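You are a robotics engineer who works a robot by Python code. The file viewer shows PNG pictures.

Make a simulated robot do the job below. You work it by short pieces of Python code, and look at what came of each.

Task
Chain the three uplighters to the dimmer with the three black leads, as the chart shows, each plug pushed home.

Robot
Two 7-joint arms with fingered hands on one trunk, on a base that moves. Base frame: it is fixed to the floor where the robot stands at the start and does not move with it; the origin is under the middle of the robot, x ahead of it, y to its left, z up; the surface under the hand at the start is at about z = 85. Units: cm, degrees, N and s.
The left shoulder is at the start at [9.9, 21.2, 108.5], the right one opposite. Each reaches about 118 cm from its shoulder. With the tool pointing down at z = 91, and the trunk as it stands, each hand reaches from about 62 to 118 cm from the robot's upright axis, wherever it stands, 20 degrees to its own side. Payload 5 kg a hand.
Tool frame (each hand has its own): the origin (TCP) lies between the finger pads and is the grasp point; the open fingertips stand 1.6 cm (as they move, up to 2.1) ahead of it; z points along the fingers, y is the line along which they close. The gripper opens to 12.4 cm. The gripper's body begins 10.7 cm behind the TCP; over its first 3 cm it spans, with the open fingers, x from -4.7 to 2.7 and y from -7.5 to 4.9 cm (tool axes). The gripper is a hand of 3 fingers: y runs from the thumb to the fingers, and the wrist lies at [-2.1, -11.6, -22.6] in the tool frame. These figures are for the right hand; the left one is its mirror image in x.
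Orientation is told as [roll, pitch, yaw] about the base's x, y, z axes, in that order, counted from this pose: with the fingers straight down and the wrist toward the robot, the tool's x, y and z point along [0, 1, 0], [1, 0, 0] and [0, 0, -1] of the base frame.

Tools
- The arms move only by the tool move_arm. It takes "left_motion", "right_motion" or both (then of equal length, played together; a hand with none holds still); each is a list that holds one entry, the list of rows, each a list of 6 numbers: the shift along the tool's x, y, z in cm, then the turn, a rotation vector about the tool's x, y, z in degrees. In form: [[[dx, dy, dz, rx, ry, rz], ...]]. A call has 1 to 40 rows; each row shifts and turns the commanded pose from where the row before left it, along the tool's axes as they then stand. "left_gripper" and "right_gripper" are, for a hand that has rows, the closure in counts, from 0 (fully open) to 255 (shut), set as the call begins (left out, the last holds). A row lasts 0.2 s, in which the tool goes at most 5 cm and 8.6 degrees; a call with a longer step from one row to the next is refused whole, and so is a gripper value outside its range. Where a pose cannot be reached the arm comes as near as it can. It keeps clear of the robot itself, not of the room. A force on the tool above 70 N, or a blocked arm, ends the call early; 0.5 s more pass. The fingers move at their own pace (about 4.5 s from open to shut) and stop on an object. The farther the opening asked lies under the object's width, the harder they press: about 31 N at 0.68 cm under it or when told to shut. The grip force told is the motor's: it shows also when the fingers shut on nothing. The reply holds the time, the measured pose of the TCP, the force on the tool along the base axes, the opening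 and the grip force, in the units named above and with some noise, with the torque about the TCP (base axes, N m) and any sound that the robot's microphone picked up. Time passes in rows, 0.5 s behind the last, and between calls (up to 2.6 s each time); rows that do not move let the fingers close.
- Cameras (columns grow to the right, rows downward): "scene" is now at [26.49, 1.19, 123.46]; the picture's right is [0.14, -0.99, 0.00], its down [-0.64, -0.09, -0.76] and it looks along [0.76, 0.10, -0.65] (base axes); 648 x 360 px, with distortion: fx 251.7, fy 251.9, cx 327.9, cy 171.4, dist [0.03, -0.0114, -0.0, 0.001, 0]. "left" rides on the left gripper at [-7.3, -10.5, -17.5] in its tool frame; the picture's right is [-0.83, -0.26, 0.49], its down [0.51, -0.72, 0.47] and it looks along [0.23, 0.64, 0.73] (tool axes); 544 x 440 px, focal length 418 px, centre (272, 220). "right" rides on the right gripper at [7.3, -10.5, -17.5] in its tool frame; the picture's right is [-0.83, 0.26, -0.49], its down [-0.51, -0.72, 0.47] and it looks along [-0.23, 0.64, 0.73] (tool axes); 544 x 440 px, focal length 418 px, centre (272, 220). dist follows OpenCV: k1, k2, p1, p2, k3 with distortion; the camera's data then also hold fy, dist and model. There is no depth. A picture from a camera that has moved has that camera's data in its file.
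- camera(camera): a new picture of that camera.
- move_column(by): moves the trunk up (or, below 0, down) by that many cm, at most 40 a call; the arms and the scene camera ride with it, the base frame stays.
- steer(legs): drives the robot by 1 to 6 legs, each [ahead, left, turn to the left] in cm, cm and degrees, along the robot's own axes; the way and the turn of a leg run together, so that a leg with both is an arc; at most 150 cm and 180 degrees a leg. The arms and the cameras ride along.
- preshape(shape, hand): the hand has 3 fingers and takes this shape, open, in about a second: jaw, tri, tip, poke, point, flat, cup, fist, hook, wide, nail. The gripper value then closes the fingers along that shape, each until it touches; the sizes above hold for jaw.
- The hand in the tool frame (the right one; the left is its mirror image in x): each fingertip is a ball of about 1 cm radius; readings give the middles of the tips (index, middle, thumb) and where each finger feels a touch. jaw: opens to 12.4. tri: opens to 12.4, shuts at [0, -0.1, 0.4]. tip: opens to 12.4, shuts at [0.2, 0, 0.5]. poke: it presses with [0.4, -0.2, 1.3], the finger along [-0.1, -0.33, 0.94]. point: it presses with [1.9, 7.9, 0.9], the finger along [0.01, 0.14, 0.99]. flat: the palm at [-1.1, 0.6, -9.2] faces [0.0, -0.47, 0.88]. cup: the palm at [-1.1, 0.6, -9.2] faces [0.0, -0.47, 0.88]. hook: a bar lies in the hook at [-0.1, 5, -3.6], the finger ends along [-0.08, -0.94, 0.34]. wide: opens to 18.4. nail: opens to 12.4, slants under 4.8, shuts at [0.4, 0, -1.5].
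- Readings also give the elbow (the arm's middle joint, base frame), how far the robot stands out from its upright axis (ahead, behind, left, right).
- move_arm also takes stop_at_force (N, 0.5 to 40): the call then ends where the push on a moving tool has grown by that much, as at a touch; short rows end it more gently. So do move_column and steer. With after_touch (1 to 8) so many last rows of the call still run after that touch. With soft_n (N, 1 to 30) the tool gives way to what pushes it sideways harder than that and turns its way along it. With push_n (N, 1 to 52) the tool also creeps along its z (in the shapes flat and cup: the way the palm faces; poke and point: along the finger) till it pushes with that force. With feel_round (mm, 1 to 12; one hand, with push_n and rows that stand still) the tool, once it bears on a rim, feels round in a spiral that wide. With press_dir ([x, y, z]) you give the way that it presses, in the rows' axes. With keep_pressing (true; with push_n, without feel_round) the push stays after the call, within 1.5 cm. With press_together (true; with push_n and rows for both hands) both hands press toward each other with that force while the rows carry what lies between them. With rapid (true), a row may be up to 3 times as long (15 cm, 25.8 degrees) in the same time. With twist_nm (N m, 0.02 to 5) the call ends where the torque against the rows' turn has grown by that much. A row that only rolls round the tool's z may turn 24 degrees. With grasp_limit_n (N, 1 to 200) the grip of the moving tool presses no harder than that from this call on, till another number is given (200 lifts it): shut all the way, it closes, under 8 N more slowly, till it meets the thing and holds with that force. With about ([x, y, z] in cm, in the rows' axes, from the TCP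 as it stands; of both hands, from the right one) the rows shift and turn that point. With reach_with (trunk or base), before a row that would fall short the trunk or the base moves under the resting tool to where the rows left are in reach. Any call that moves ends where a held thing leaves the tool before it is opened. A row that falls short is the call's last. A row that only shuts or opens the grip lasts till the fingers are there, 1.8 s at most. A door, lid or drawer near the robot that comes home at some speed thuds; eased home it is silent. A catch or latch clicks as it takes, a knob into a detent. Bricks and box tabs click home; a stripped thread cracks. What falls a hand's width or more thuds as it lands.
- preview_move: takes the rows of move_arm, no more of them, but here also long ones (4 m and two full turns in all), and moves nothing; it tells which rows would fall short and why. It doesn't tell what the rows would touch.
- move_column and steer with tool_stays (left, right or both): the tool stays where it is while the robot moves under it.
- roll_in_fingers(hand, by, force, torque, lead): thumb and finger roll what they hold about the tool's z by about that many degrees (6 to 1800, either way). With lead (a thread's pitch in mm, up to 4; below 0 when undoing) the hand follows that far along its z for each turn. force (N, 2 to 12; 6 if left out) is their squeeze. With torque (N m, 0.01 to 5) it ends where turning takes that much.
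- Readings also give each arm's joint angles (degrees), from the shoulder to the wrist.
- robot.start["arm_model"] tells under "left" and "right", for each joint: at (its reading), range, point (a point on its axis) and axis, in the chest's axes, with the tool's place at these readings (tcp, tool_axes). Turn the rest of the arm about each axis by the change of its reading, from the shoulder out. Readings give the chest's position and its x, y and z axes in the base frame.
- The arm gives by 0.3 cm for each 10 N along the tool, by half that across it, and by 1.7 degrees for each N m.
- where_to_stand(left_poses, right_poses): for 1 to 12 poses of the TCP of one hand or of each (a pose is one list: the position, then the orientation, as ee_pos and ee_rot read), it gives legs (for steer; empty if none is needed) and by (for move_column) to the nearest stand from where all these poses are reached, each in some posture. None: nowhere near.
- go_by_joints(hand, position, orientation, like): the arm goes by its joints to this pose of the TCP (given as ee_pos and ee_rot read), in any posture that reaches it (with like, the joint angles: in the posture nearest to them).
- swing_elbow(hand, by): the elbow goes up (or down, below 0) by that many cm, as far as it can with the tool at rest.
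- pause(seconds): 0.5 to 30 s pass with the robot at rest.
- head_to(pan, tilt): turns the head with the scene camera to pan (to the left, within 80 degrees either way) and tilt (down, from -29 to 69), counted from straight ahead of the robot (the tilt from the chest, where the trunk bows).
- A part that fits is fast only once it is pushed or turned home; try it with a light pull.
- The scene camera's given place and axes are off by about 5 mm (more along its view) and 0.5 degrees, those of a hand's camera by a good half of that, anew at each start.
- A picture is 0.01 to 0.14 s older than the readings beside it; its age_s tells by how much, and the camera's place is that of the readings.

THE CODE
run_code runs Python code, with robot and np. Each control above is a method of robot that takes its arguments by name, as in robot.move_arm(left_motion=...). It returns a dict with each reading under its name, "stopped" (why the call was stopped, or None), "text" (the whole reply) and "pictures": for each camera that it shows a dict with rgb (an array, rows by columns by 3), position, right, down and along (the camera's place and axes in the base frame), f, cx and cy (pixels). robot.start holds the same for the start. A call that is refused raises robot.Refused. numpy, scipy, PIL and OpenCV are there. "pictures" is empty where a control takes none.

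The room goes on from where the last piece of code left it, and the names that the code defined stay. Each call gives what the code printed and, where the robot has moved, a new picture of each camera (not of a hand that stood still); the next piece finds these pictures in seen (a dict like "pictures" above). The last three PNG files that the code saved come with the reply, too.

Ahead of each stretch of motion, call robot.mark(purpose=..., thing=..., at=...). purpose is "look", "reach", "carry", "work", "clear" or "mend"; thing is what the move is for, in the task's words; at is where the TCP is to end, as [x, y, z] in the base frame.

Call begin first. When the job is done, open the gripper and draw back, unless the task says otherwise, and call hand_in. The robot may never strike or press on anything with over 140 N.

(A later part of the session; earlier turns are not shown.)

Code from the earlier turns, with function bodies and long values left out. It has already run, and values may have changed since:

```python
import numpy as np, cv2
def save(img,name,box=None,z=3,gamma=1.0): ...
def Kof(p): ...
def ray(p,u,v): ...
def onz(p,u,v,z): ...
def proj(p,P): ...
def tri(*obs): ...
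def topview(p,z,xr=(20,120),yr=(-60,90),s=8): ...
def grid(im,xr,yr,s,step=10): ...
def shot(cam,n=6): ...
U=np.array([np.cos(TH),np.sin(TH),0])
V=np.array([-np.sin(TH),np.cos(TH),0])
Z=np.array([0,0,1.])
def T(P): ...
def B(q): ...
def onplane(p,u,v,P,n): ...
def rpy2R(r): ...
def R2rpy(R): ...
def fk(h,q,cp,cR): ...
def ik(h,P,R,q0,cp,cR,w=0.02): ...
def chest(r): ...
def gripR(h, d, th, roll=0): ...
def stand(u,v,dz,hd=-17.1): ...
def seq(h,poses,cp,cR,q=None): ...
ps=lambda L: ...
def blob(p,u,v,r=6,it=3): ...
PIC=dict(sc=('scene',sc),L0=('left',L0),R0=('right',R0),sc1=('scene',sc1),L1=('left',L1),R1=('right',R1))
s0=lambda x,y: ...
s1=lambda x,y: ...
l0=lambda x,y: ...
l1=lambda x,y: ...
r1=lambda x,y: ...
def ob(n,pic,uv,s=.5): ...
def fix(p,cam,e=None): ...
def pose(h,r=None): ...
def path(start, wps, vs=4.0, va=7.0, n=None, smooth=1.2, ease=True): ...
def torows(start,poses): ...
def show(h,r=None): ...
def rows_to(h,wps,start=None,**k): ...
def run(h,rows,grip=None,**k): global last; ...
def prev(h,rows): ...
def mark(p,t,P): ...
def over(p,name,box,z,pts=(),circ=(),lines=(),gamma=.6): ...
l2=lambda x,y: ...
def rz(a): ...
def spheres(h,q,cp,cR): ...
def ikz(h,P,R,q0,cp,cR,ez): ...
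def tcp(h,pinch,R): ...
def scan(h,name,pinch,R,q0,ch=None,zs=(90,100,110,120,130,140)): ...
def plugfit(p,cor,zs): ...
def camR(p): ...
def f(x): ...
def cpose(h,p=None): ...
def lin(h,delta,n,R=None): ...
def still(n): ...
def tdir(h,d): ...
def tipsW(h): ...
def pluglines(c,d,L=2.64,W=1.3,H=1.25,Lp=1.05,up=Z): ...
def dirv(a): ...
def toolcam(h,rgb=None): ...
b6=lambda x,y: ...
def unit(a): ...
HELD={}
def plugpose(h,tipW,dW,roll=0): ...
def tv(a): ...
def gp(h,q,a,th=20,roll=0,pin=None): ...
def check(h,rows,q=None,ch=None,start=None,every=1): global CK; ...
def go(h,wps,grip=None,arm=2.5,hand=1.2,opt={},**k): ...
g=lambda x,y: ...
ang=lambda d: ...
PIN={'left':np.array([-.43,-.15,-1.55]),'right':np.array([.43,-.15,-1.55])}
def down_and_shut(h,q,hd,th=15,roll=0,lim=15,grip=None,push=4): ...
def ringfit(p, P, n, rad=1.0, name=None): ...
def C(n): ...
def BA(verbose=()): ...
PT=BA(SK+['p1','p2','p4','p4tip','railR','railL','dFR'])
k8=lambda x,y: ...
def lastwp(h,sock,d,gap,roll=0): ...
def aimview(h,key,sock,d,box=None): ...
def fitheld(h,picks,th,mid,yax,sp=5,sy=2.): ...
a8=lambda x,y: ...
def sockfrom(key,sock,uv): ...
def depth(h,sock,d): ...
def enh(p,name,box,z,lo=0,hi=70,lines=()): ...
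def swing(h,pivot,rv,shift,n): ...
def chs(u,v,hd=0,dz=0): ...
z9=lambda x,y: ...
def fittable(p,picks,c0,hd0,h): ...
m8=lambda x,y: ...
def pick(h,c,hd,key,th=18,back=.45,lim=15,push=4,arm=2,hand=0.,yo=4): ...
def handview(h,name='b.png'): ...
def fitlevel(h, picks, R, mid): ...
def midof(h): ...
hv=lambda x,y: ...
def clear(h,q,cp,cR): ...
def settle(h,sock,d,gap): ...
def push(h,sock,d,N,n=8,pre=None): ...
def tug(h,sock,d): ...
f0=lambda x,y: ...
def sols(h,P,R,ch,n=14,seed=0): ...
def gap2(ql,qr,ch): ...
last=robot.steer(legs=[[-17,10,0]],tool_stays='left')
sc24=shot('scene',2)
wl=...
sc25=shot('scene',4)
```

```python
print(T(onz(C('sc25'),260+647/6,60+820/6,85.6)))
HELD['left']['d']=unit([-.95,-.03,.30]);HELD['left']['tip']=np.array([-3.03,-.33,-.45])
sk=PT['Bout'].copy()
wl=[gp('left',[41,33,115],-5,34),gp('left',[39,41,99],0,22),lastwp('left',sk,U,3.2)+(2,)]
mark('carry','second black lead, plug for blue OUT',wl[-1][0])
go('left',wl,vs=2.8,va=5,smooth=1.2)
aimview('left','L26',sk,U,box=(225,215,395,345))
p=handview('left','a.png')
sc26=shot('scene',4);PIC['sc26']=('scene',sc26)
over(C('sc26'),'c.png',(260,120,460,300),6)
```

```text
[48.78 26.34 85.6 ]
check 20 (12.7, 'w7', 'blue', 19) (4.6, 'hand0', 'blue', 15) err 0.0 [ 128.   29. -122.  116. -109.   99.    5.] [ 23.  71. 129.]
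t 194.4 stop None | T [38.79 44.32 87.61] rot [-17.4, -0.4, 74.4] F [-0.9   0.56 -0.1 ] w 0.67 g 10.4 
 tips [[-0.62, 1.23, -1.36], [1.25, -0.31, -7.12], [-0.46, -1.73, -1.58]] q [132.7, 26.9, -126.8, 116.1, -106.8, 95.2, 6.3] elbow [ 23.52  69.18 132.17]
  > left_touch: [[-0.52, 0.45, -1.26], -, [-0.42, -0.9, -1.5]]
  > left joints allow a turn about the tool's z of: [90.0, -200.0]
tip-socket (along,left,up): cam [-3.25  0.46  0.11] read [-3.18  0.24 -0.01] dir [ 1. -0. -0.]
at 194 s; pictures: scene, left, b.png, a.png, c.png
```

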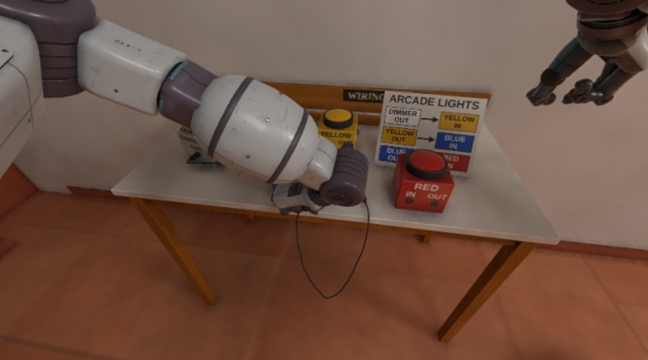

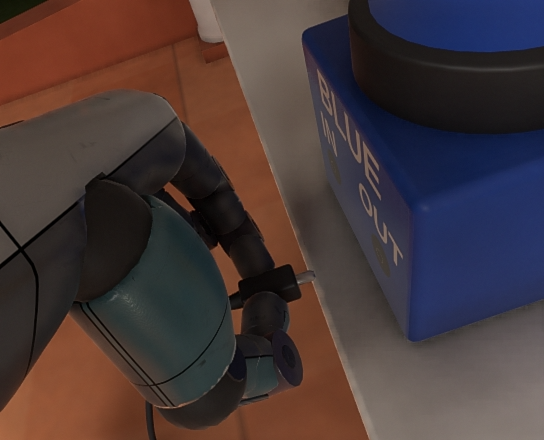

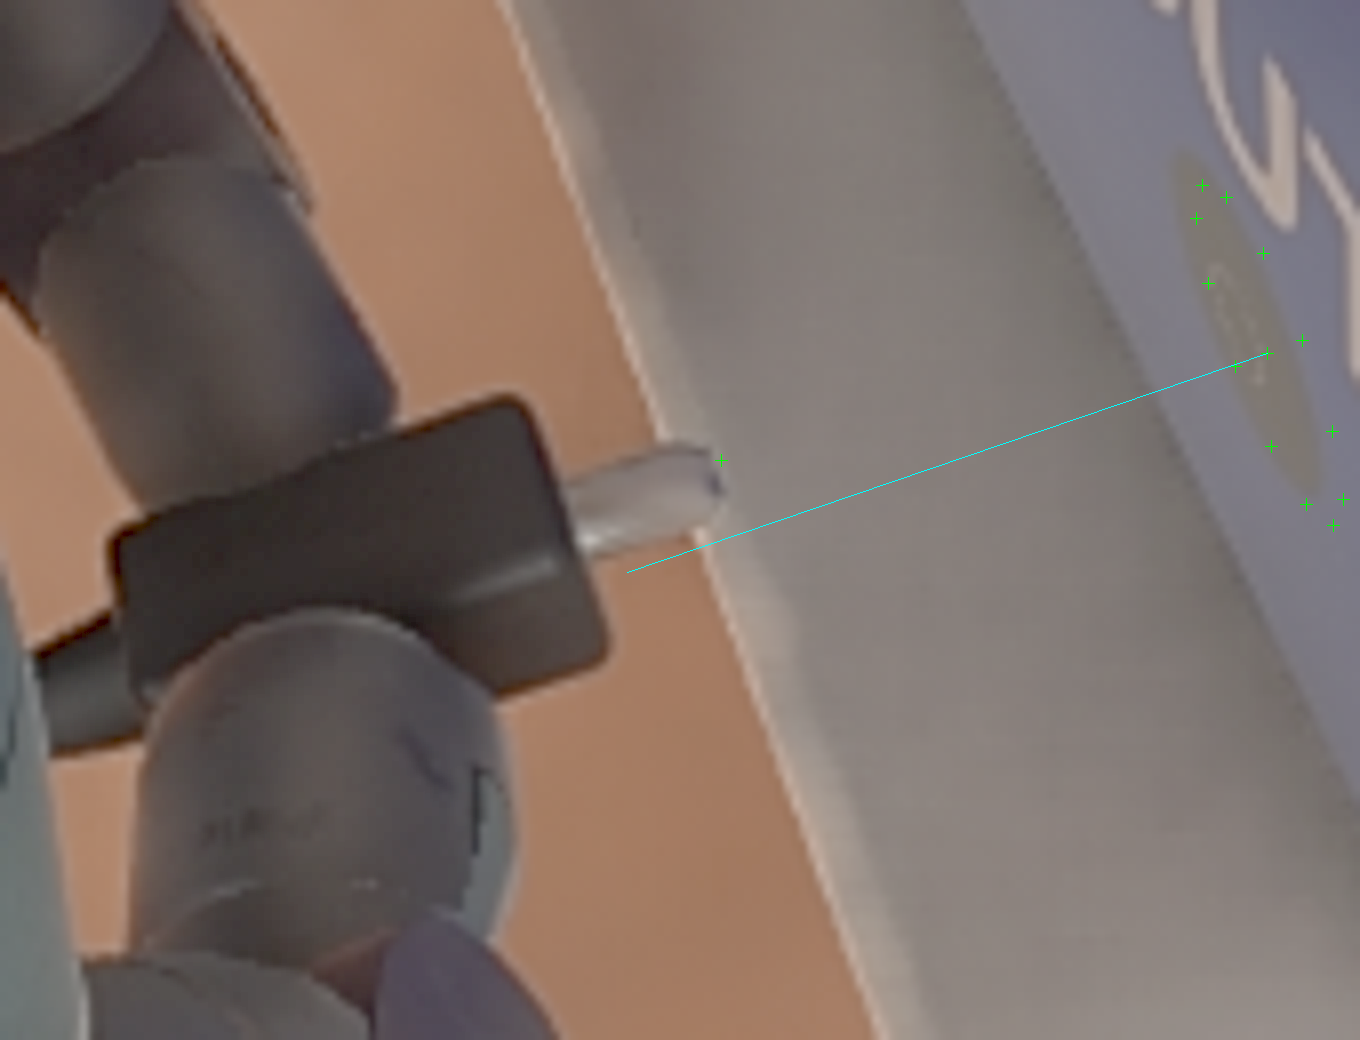

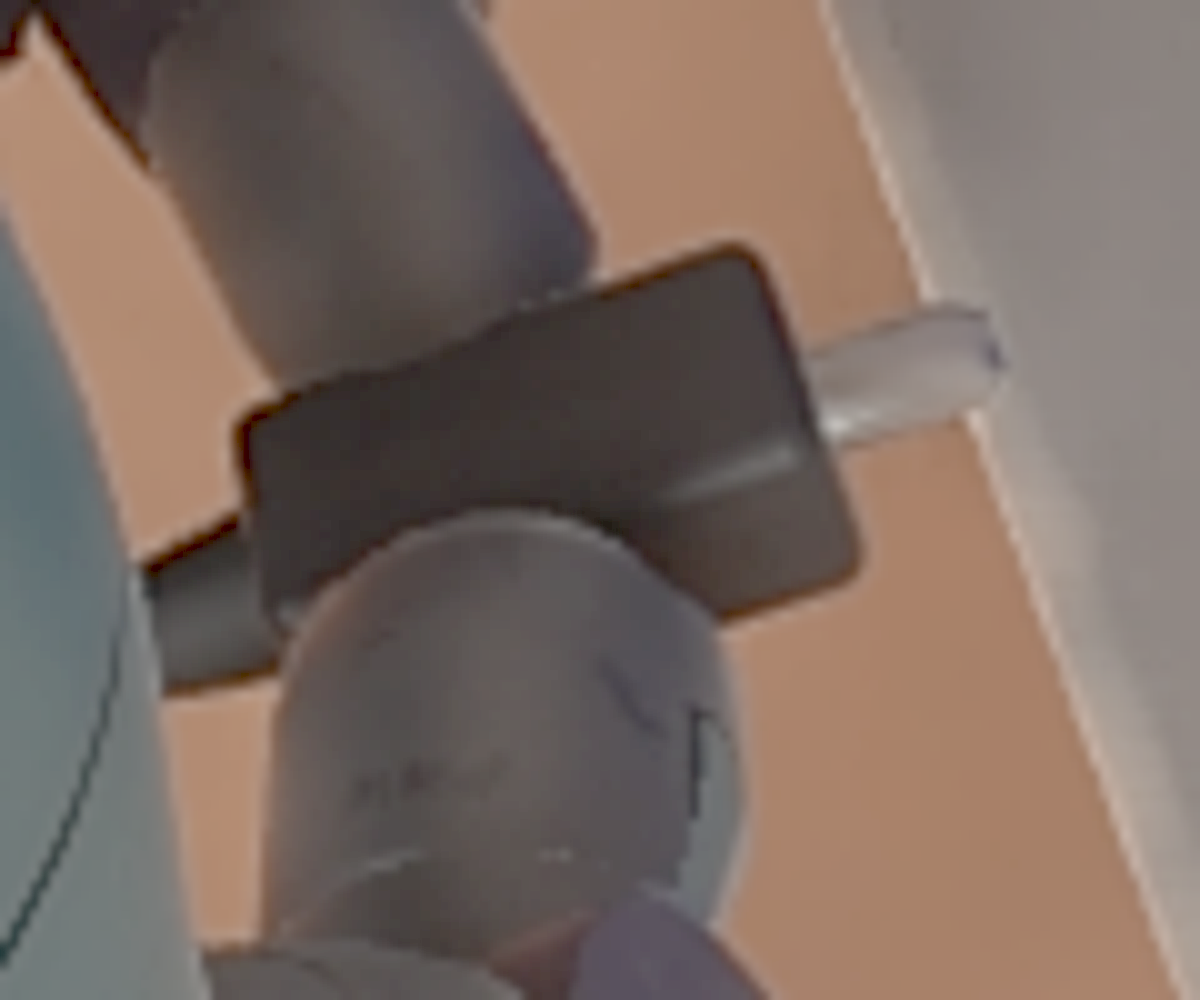

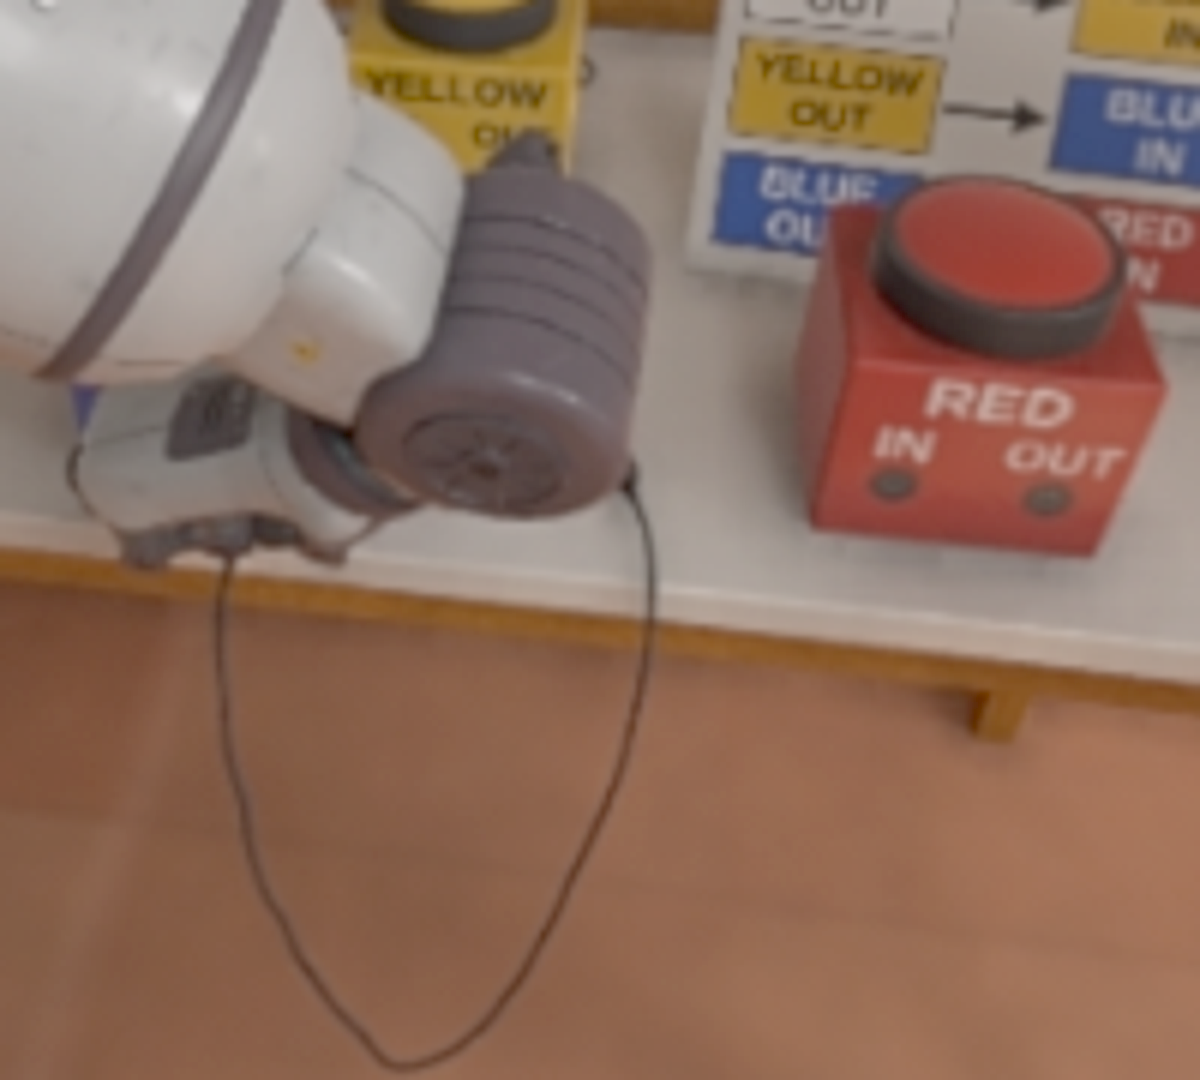

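```python
def setheld(h,uv,yaw,pitch,aimyaw,ymid=-.22):
    sx=-1 if h=='left' else 1;dv=lambda y:np.array([sx*np.cos(np.radians(pitch))*np.cos(np.radians(y)),np.sin(np.radians(y)),np.sin(np.radians(pitch))*np.cos(np.radians(y))])
    tip=onplane(toolcam(h),*uv,[0,ymid+2.75*dv(yaw)[1],0],np.array([0,1.,0]))
    HELD[h]['tip']=tip+.5*2.75*(dv(aimyaw)-dv(yaw));HELD[h]['d']=dv(aimyaw);print('tip',tip,HELD[h]['tip'])
setheld('left',hv(1008,352),-3,17.5,-5.5)
sk=onz(C('L26'),225+1246/8,215+324/8,88.98);print(T(sk),T(PT['Bout']))
w=lastwp('left',sk,U,.3)
mark('work','second black lead, plug into blue OUT',w[0]+U*1.3)
go('left',[w+(.8,)],start=cpose('left',PIC['L26'][1]),va=3,smooth=.5,hand=.5)
depth('left',sk,U)
e=push('left',sk,U,8,7)
p=handview('left')
```

```text
tip [-2.96 -0.36 -0.26] [-2.96 -0.42 -0.26]
[44.7  44.03 88.98] [44.74 43.81 88.95]
check 5 (10.2, 'w7', 'blue', 4) (2.1, 'hand0', 'blue', 4) err 0.0 [ 132.   26. -126.  110. -104.   95.    6.] [ 24.  68. 132.]
t 195.6 stop None | T [41.56 44.   87.57] rot [-17.3, 0.0, 78.5] F [-0.35 -0.21 -0.2 ] w 0.67 g 10.1 
 tips [[-0.62, 1.23, -1.36], [1.25, -0.31, -7.12], [-0.46, -1.73, -1.58]] q [131.6, 25.7, -125.4, 110.3, -104.3, 95.5, 5.5] elbow [ 23.8   68.08 131.68]
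  > left_touch: [[-0.54, 0.51, -1.27], -, [-0.32, -0.93, -1.51]]
  > left joints allow a turn about the tool's z of: [90.0, -190.0]
   tip-socket [-0.35 -0.1  -0.14] [-0.37 -0.19 -0.28] meanF [-0.35 -0.21 -0.2 ]
t 197.4 stop None | T [42.38 44.03 87.7 ] rot [-17.5, 0.0, 78.5] F [-4.25 -0.47  0.4 ] w 0.66 g 21.9 
 tips [[-0.62, 1.23, -1.36], [1.25, -0.31, -7.12], [-0.31, -1.7, -1.71]] q [131.4, 25.5, -125.3, 109.2, -104.5, 95.3, 4.7] elbow [ 23.79  68.06 131.46]
  > left_mean force: [-2.1, 0.6, 0.0]
  > left_touch: [[-0.16, 0.44, -1.01], -, [-0.13, -0.91, -1.11]]
  > right_mean force: [-0.02, 0.14, 0.13]
  > left joints allow a turn about the tool's z of: [90.0, -190.0]
   tip-socket [ 0.5  -0.12 -0.09] [ 0.45 -0.16 -0.14] meanF [-2.18 -0.04  0.  ]
   torque [-0.03 -0.05 -0.02]
at 198 s; pictures: scene, left, b.png
```

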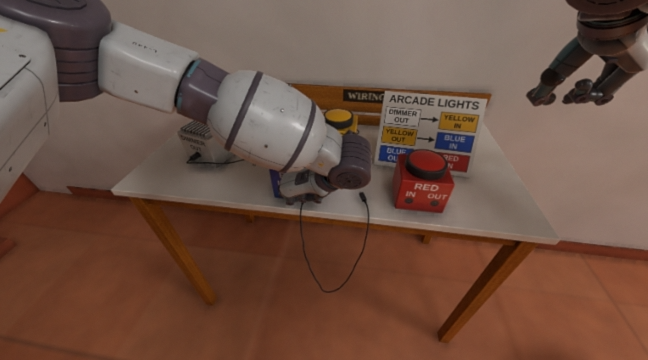

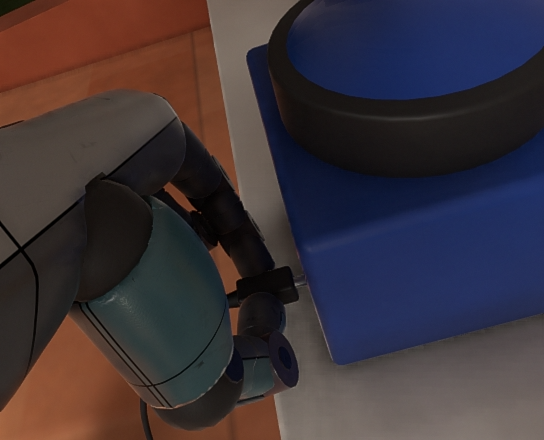

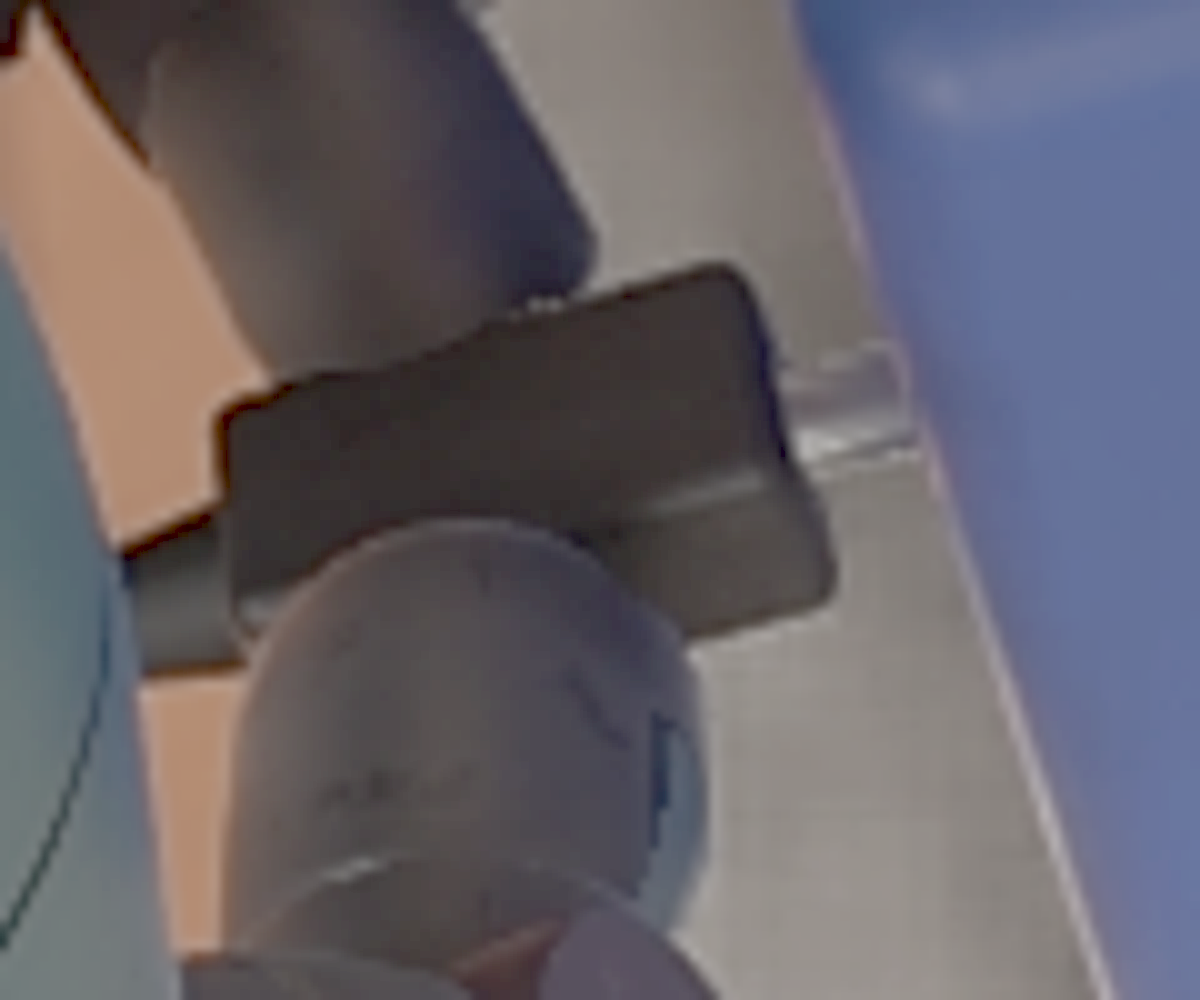

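```python
import inspect
print(T(sk))
mark('work','second black lead',pose('left')[0]+U*0.7)
e=push('left',sk,U,15,12)
print(last['text'][-600:])
```

```text
[44.7  44.03 88.98]
t 200.3 stop None | T [43.12 43.97 87.8 ] rot [-17.7, 0.1, 78.5] F [-10.23   0.93   1.1 ] w 0.66 g 22.2 
 tips [[-0.62, 1.23, -1.36], [1.25, -0.31, -7.12], [-0.16, -1.6, -1.66]] q [131.2, 25.3, -125.2, 108.0, -104.5, 95.1, 3.7] elbow [ 24.04  67.94 131.44]
  > left_mean force: [-8.92, 3.5, 0.05]
  > left_touch: [[-0.25, 0.45, -0.94], -, [0.03, -0.91, -1.11]]
  > right_mean force: [-0.01, -0.06, -0.02]
  > left joints allow a turn about the tool's z of: [100.0, -190.0]
  > heard: snap
   tip-socket [ 1.15  0.08 -0.12] [ 1.18 -0.22 -0.03] meanF [-9.55  0.72  0.05]
   torque [-0.02 -0.14 -0.01]
 2.23
right_grasp_force: 0.1
right_shape: nail
right_fingertips: [[0.49, 2.11, -1.48], [-1.25, -0.35, -5.63], [0.38, -2.14, -1.75]]
right_joint angles: [139.6, 56.5, -95.2, 117.6, -111.8, 112.0, -44.1]
right_elbow: [-1.21, -31.1, 133.84]
left joints allow a turn about the tool's z of: [100.0, -190.0]
trunk travel left (down, up): [-42.6, 13.7]
robot x, y, heading: [-17.28, 35.39, -17.0]
stands out: [74.2, 26.2, 47.8, 67.1]
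chest position: [-12.07, 33.91, 123.96]
chest axes: [[0.8462, -0.2583, -0.4661], [0.2919, 0.9564, -0.0001], [0.4458, -0.136, 0.8847]]
head pan, tilt: [7.8, 40.3]
heard: snap
at 200 s; pictures: scene, left
```

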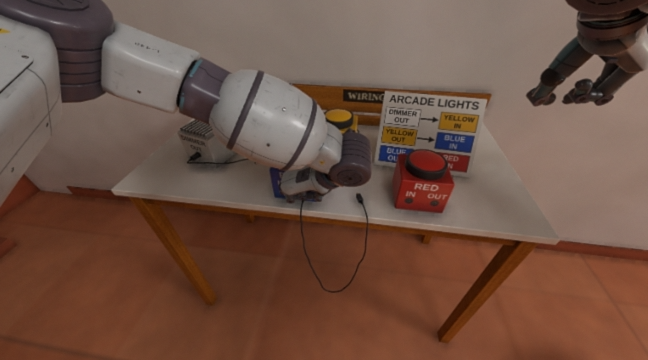

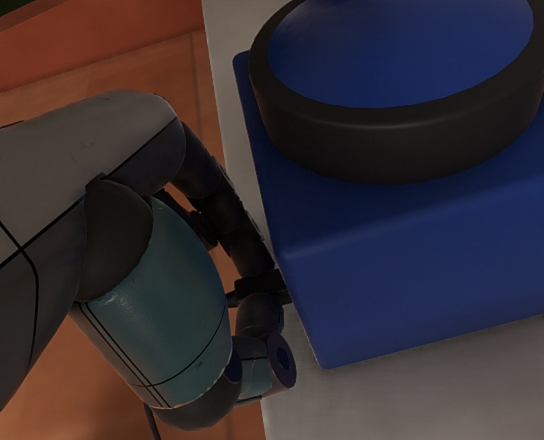

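```python
e,F=tug('left',sk,U);print(e,F)
p=handview('left')
```

```text
t 202.0 stop None | T [42.97 43.91 87.75] rot [-17.5, 0.0, 78.5] F [ 2.75 -1.46  0.8 ] w 0.7 g 22.2 
 tips [[-0.62, 1.23, -1.36], [1.25, -0.31, -7.12], [-0.26, -1.7, -1.7]] q [131.3, 25.3, -125.1, 108.4, -104.6, 95.3, 4.0] elbow [ 24.04  67.94 131.44]
  > left_mean force: [1.88, -1.06, 1.31]
  > left_touch: [[-0.3, 0.53, -0.98], -, [-0.1, -0.95, -1.08]]
  > right_mean force: [-0.01, 0.11, -0.03]
  > left joints allow a turn about the tool's z of: [90.0, -190.0]
   tip-socket [ 1.09 -0.12 -0.04] [ 1.04 -0.28 -0.09] meanF [ 2.11 -0.46  1.31]
[ 1.06 -0.2  -0.07] 2.108573612567103
at 202 s; pictures: scene, b.png
```

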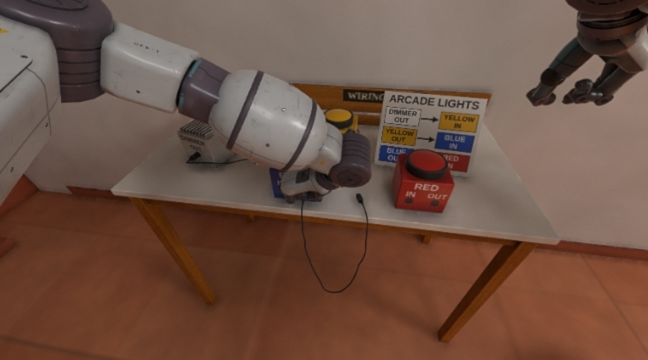

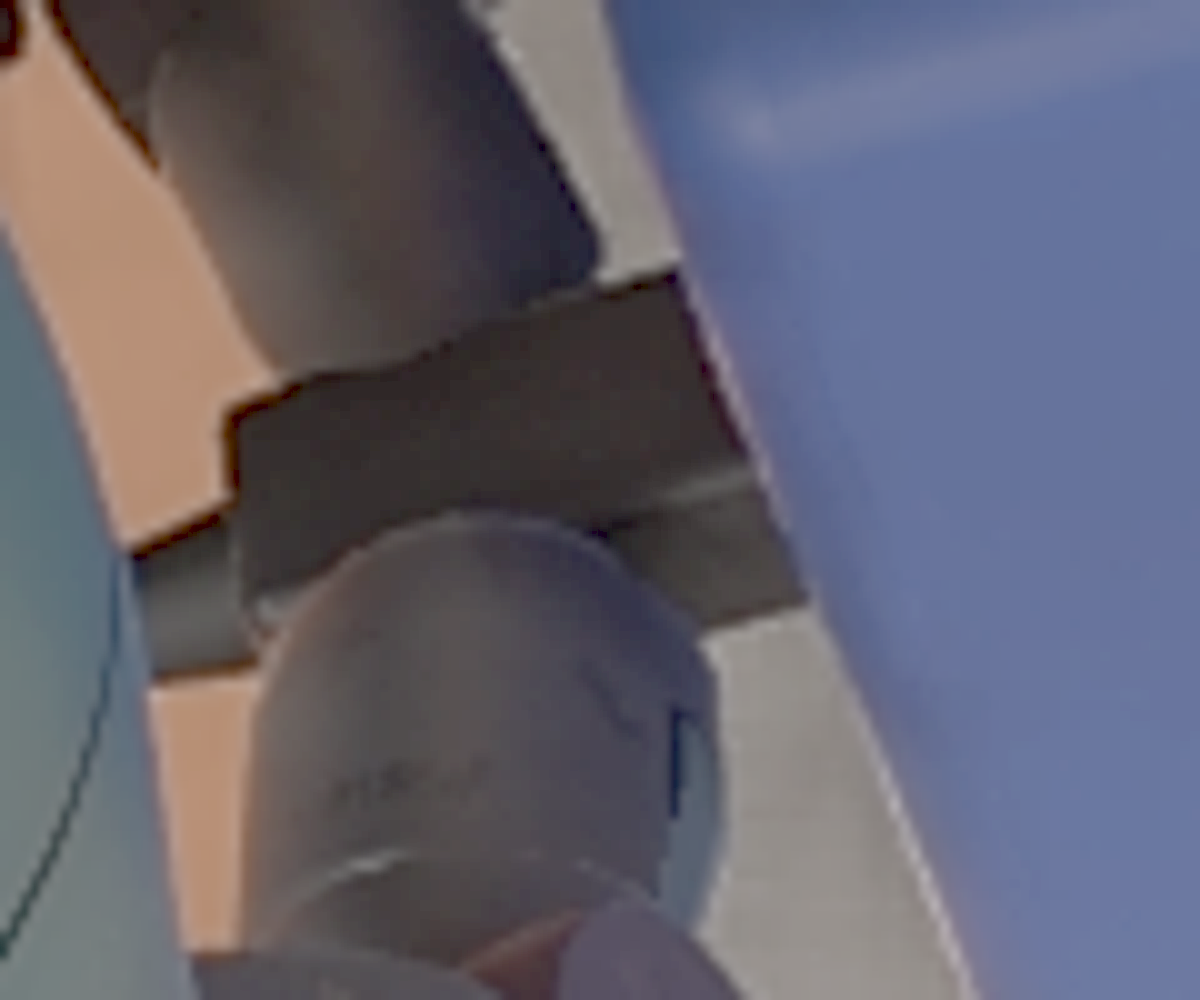

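```python
P,R=pose('left');print(T(P),PIN)
wps=[(P-U*1.5+Z*5,R),(P-U*3+Z*18+V*4,R),(B([42,66,120]),R)]
rows=still(3)+rows_to('left',wps);check('left',rows)
print(robot.preview_move(left_motion=[rows])['text'])
```

```text
[42.97 43.91 87.75] {'left': array([-0.43, -0.15, -1.55]), 'right': array([ 0.43, -0.15, -1.55])}
check 16 (9.4, 'w7', 'blue', 0) (0.8, 'hand0', 'blue', 0) err 0.01 [ 161.   53. -121.  113.  -99.  108.  -31.] [  5.  86. 143.]
every row is in reach
left fingertips at the last pose, as now bent (base frame): [[59.9, 52.2, 121.3], [56.3, 51.4, 126.2], [59.0, 49.4, 121.5]]
at 202 s; pictures: scene
```

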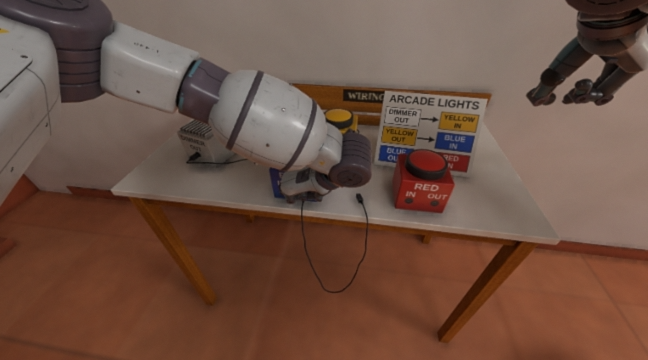

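```python
ql=check('left',rows);ch=chest(last)
Pr,Rr=gp('right',[47.9,27.3,86.2],21,19)
for ez in (115,120,125,130,135):
    qr,e=ikz('right',Pr,Rr,np.array(last['right_joint angles']),*ch,ez);print(ez,qr.round(),round(e,2),clear('right',qr,*ch),gap2(ql,qr,ch))
```

```text
check 16 (9.4, 'w7', 'blue', 0) (0.8, 'hand0', 'blue', 0) err 0.01 [ 161.   53. -121.  113.  -99.  108.  -31.] [  5.  86. 143.]
115 [ 109.   23. -101.  102. -134.  103.  -24.] 0.0 ((8.5, 'w7', 'blue'), (2.2, 'hand3', 'red')) (25.8, 'hand5', 'wrist')
120 [ 116.   21. -109.  102. -128.   98.  -19.] 0.0 ((8.5, 'w7', 'blue'), (2.2, 'hand3', 'red')) (25.7, 'hand5', 'wrist')
125 [ 122.   18. -118.  102. -122.   92.  -14.] 0.0 ((8.5, 'w7', 'blue'), (2.2, 'hand3', 'red')) (25.5, 'hand5', 'wrist')
130 [ 129.   14. -126.  102. -116.   85.  -11.] 0.0 ((8.5, 'w7', 'blue'), (2.2, 'hand3', 'red')) (25.4, 'hand5', 'wrist')
135 [ 135.    9. -135.  102. -110.   77.   -7.] 0.0 ((8.5, 'w7', 'blue'), (2.2, 'hand3', 'red')) (25.1, 'wrist', 'fore')
at 202 s; pictures: none, as the robot has not moved
```

```python
mark('clear','second black lead',wps[-1][0])
run('left',rows,208)
p=shot('scene',6);PIC['s_c1b']=('scene',p)
over(C('s_c1b'),'a.png',(255,150,465,300),6,gamma=.7)
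```

```text
t 206.5 stop None | T [ 41.86  66.21 119.78] rot [-17.3, 0.3, 78.5] F [1.14 0.04 1.1 ] w 2.42 g 0.1 
 tips [[-0.49, 2.15, -1.46], [1.3, -0.57, -5.71], [-0.35, -2.3, -1.6]] q [161.1, 53.1, -121.8, 113.1, -99.1, 107.9, -31.0] elbow [  4.49  86.52 143.01]
  > left joints allow a turn about the tool's z of: [120.0, -220.0]
at 207 s; pictures: scene, left, a.png
```

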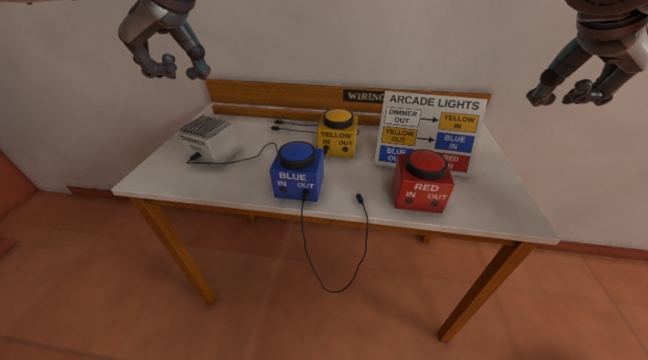

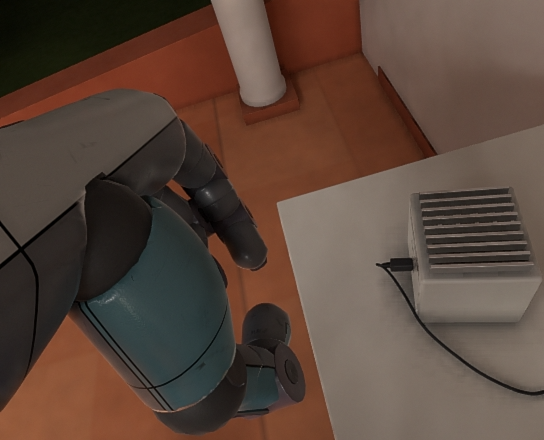

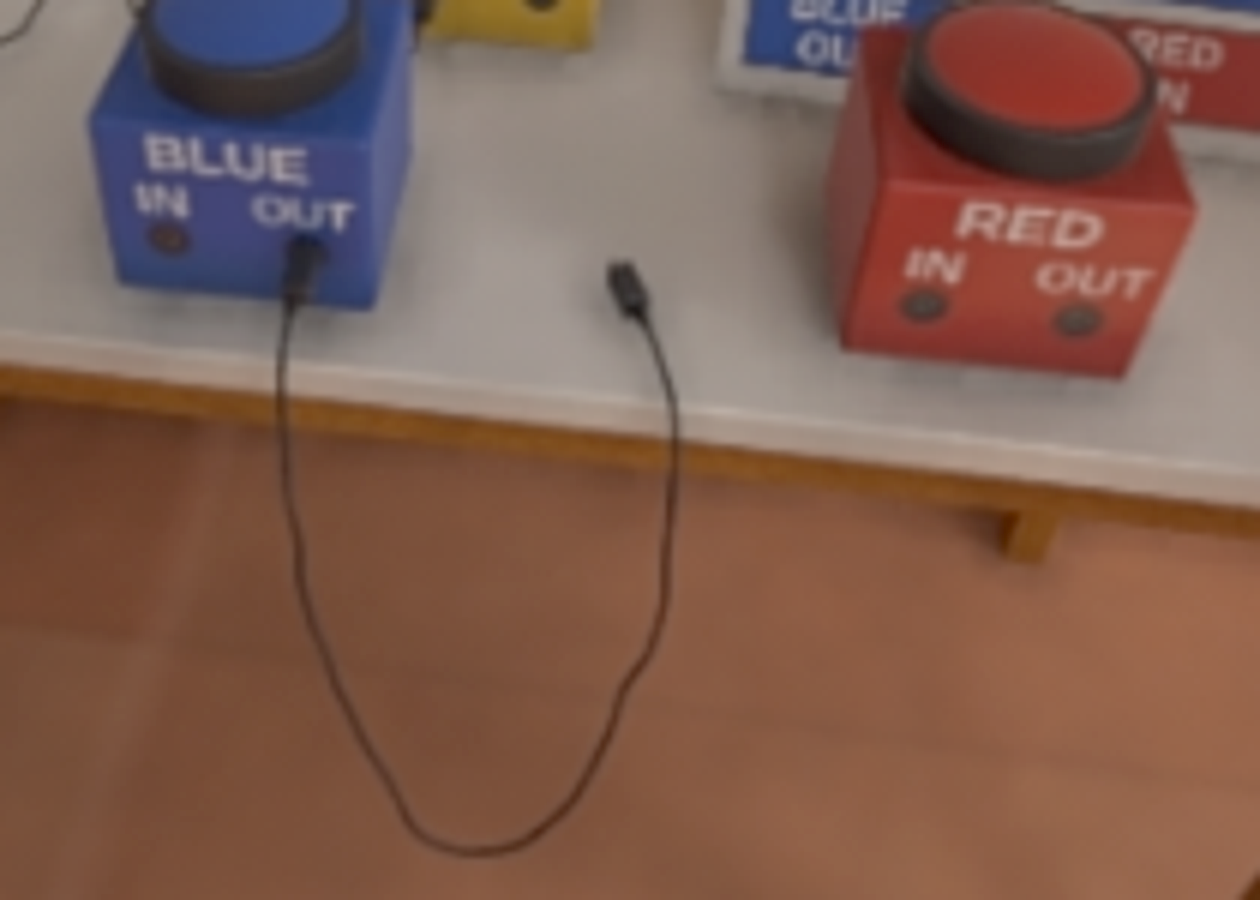

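```python
pc=C('s_c1b')
f6=lambda x,y:(255+x/6-.5,150+y/6-.5)
a=onz(pc,*f6(626,287),85.65);b=onz(pc,*f6(642,320),85.6);print(T(a),T(b),ang(a-b))
c1=a;hd1=25
q=T(c1-tv(hd1)*.45)
wps=[gp('right',[45,24,110],19,19),gp('right',[q[0],q[1],98],21,19),gp('right',[q[0],q[1],88.7],21,19)+(2.5,)]
rows=rows_to('right',wps);check('right',rows);print(robot.preview_move(right_motion=[rows])['text'])
```

```text
[47.97 28.95 85.65] [45.95 28.09 85.6 ] 23.2
check 17 (9.0, 'w7', 'blue', 16) (3.7, 'hand3', 'red', 15) err 0.0 [ 116.   20. -107.  103. -127.  101.  -19.] [ 27.  -5. 121.]
every row is in reach
right fingertips at the last pose, as now bent (base frame): [[54.2, 11.3, 88.6], [50.9, 13.6, 92.1], [53.6, 15.6, 88.8]]
at 207 s; pictures: scene
```

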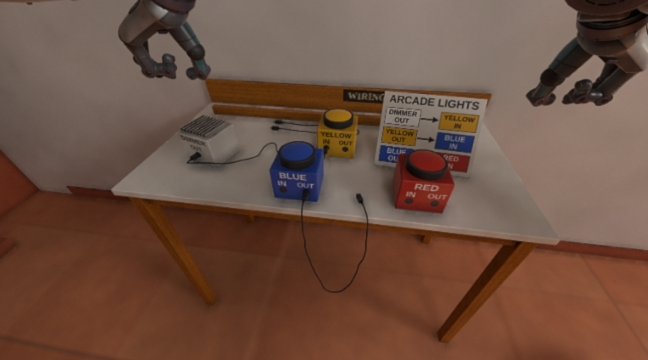

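```python
mark('reach','second black lead',gp('right',[q[0],q[1],86.0],21,19)[0])
go('right',wps)
PIC['r_c1']=('right',shot('right',6))
over(C('r_c1'),'a.png',(194,230,334,370),8,gamma=.5)
over(C('r_c1'),'b.png',(194,230,334,370),8,lines=pluglines(c1,tv(hd1)),gamma=.5)
```

```text
check 17 (9.0, 'w7', 'blue', 16) (3.7, 'hand3', 'red', 15) err 0.0 [ 116.   20. -107.  103. -127.  101.  -19.] [ 27.  -5. 121.]
t 210.4 stop None | T [47.65 28.67 87.07] rot [19.0, 0.0, -86.3] F [0.9  0.49 0.3 ] w 2.23 g 0.1 
 tips [[0.49, 2.11, -1.48], [-1.25, -0.35, -5.63], [0.38, -2.14, -1.75]] q [125.1, 16.5, -117.6, 102.4, -118.8, 92.4, -13.9] elbow [ 27.06  -2.7  127.19]
  > right joints allow a turn about the tool's z of: [220.0, -80.0]
at 210 s; pictures: scene, right, a.png, b.png
```

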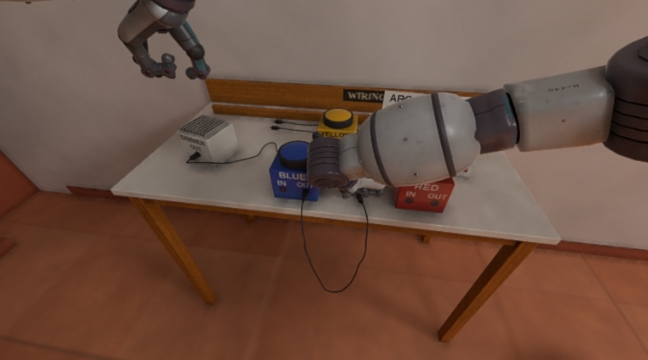

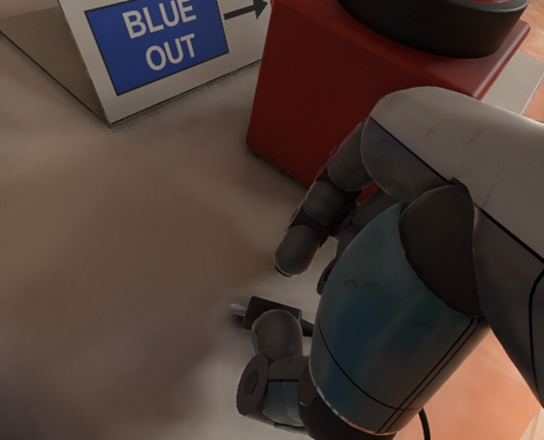

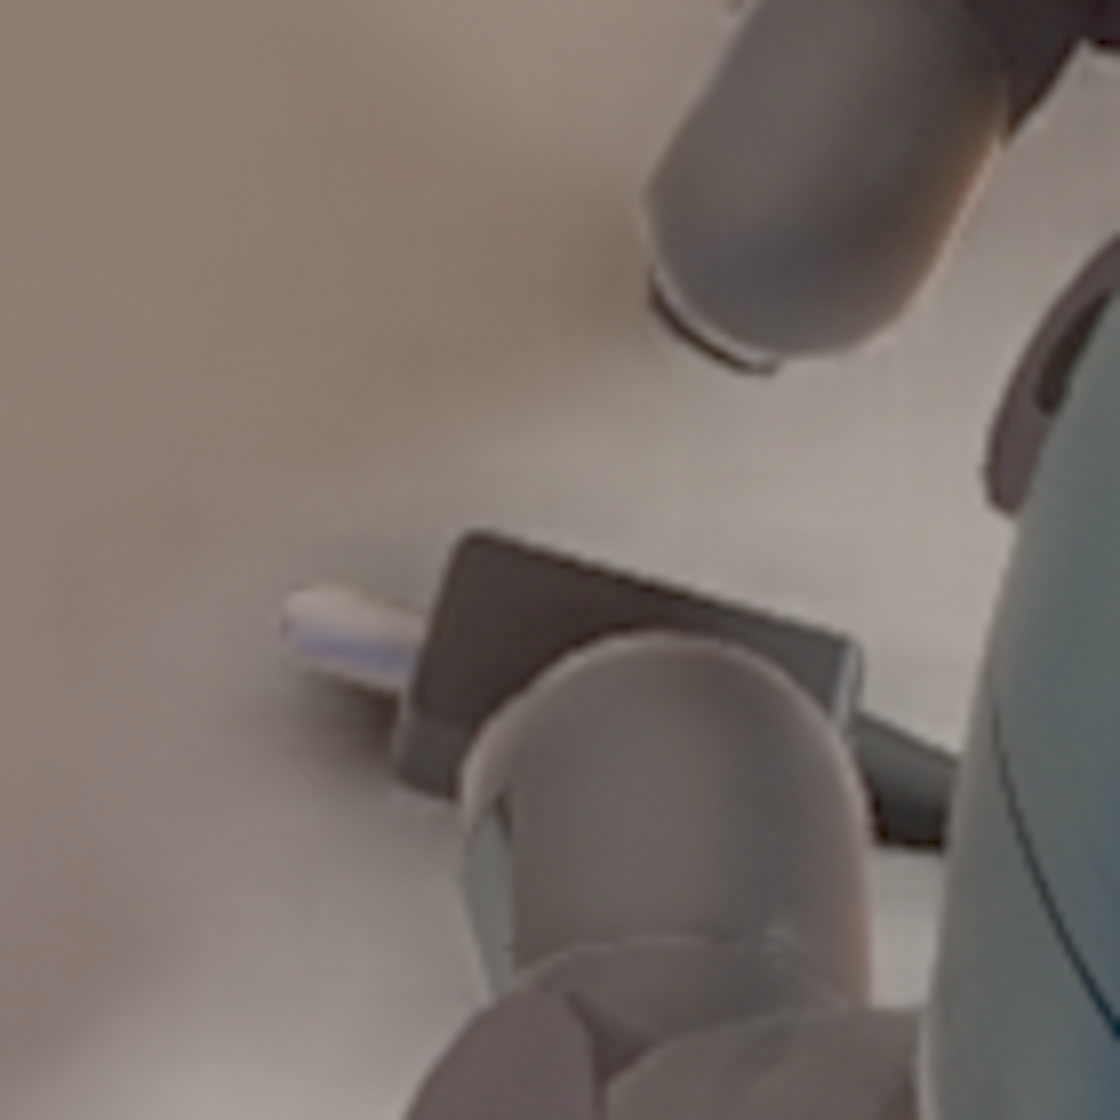

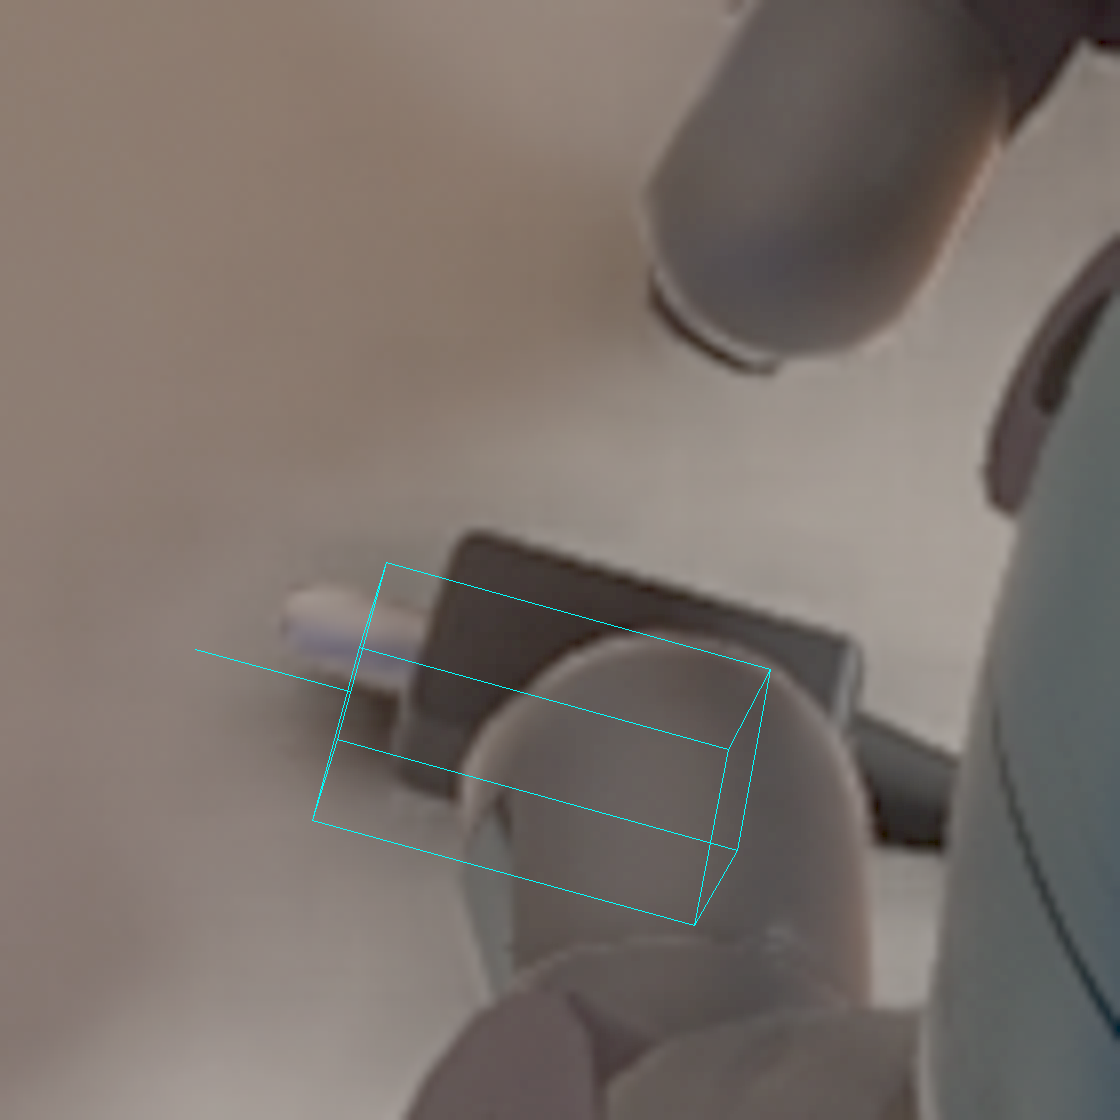

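```python
print(m8(0,0),hv(0,0))
r8=lambda x,y:np.array([194+x/8,230+y/8]); hr=lambda x,y:np.array([209+x/10,240+y/10])
c1,hd1=fittable(C('r_c1'),{'tip':r8(283,615),(1,1,1):r8(468,530),(-1,1,1):r8(856,640),(1,-1,-1):r8(393,780),(1,-1,1):r8(412,705)},c1,hd1,'right')
```

```text
(210.0, 230.0) (215.0, 240.0)
plug [47.7  28.39 85.64] 24.9 [ 0.5  0.3 -0.7  0.4 -0.4  0.3 -0.3 -0.1  0.9 -0.8]
at 210 s; pictures: none, as the robot has not moved
```

```python
pick('right',c1,hd1,'r_c1',th=19,back=.45,lim=22)
```

```text
check 4 (8.3, 'w7', 'blue', 3) (3.4, 'hand3', 'red', 2) err 0.0 [ 123.   17. -119.  102. -120.   91.  -13.] [ 27.  -3. 126.]
t 211.7 stop None | T [47.4  28.2  84.57] rot [19.0, 0.4, -86.2] F [0.67 0.21 0.3 ] w 2.23 g 0.1 
 tips [[0.49, 2.11, -1.48], [-1.25, -0.35, -5.63], [0.38, -2.14, -1.75]] q [123.4, 16.8, -118.5, 102.4, -120.5, 91.3, -12.7] elbow [ 27.15  -2.72 125.79]
  > right joints allow a turn about the tool's z of: [220.0, -70.0]
t 212.4 stop None | T [47.38 28.29 84.45] rot [19.0, 0.4, -86.2] F [ 0.22 -0.04  2.1 ] w 2.23 g 0.0 
 tips [[0.58, 2.22, -1.47], [-1.25, -0.35, -5.63], [0.38, -2.14, -1.75]] q [123.2, 16.7, -118.6, 102.3, -120.7, 91.2, -12.7] elbow [ 27.14  -3.17 125.75]
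  > left_mean force: [0.02, -0.09, 0.27]
  > right_mean force: [0.09, 0.19, 1.35]
  > right_touch: [[-0.08, 1.44, -0.59], -, [-0.22, -1.37, -0.64]]
  > right joints allow a turn about the tool's z of: [220.0, -70.0]
[[48.1  26.13 86.18]
 [44.3  27.42 89.52]
 [46.28 30.11 86.4 ]]
along -0.5734497361085141
t 214.6 stop None | T [47.25 28.35 84.3 ] rot [19.1, 0.3, -86.1] F [0.82 0.04 2.3 ] w 0.88 g 22.3 
 tips [[0.59, 1.29, -1.47], [-1.32, -0.39, -7.02], [0.18, -1.49, -1.75]] q [123.1, 16.7, -118.7, 102.2, -120.7, 91.2, -12.7] elbow [ 27.27  -2.87 125.59]
  > left_mean force: [0.08, 0.1, 0.11]
  > right_mean force: [0.52, 0.37, 4.04]
  > right_touch: [[0.4, 0.68, -1.17], -, [0.23, -0.66, -1.49]]
  > right joints allow a turn about the tool's z of: [220.0, -70.0]
[[47.78 26.91 86.19]
 [43.81 27.17 90.82]
 [46.34 29.34 86.33]]
at 215 s; pictures: scene, right, b.png
```

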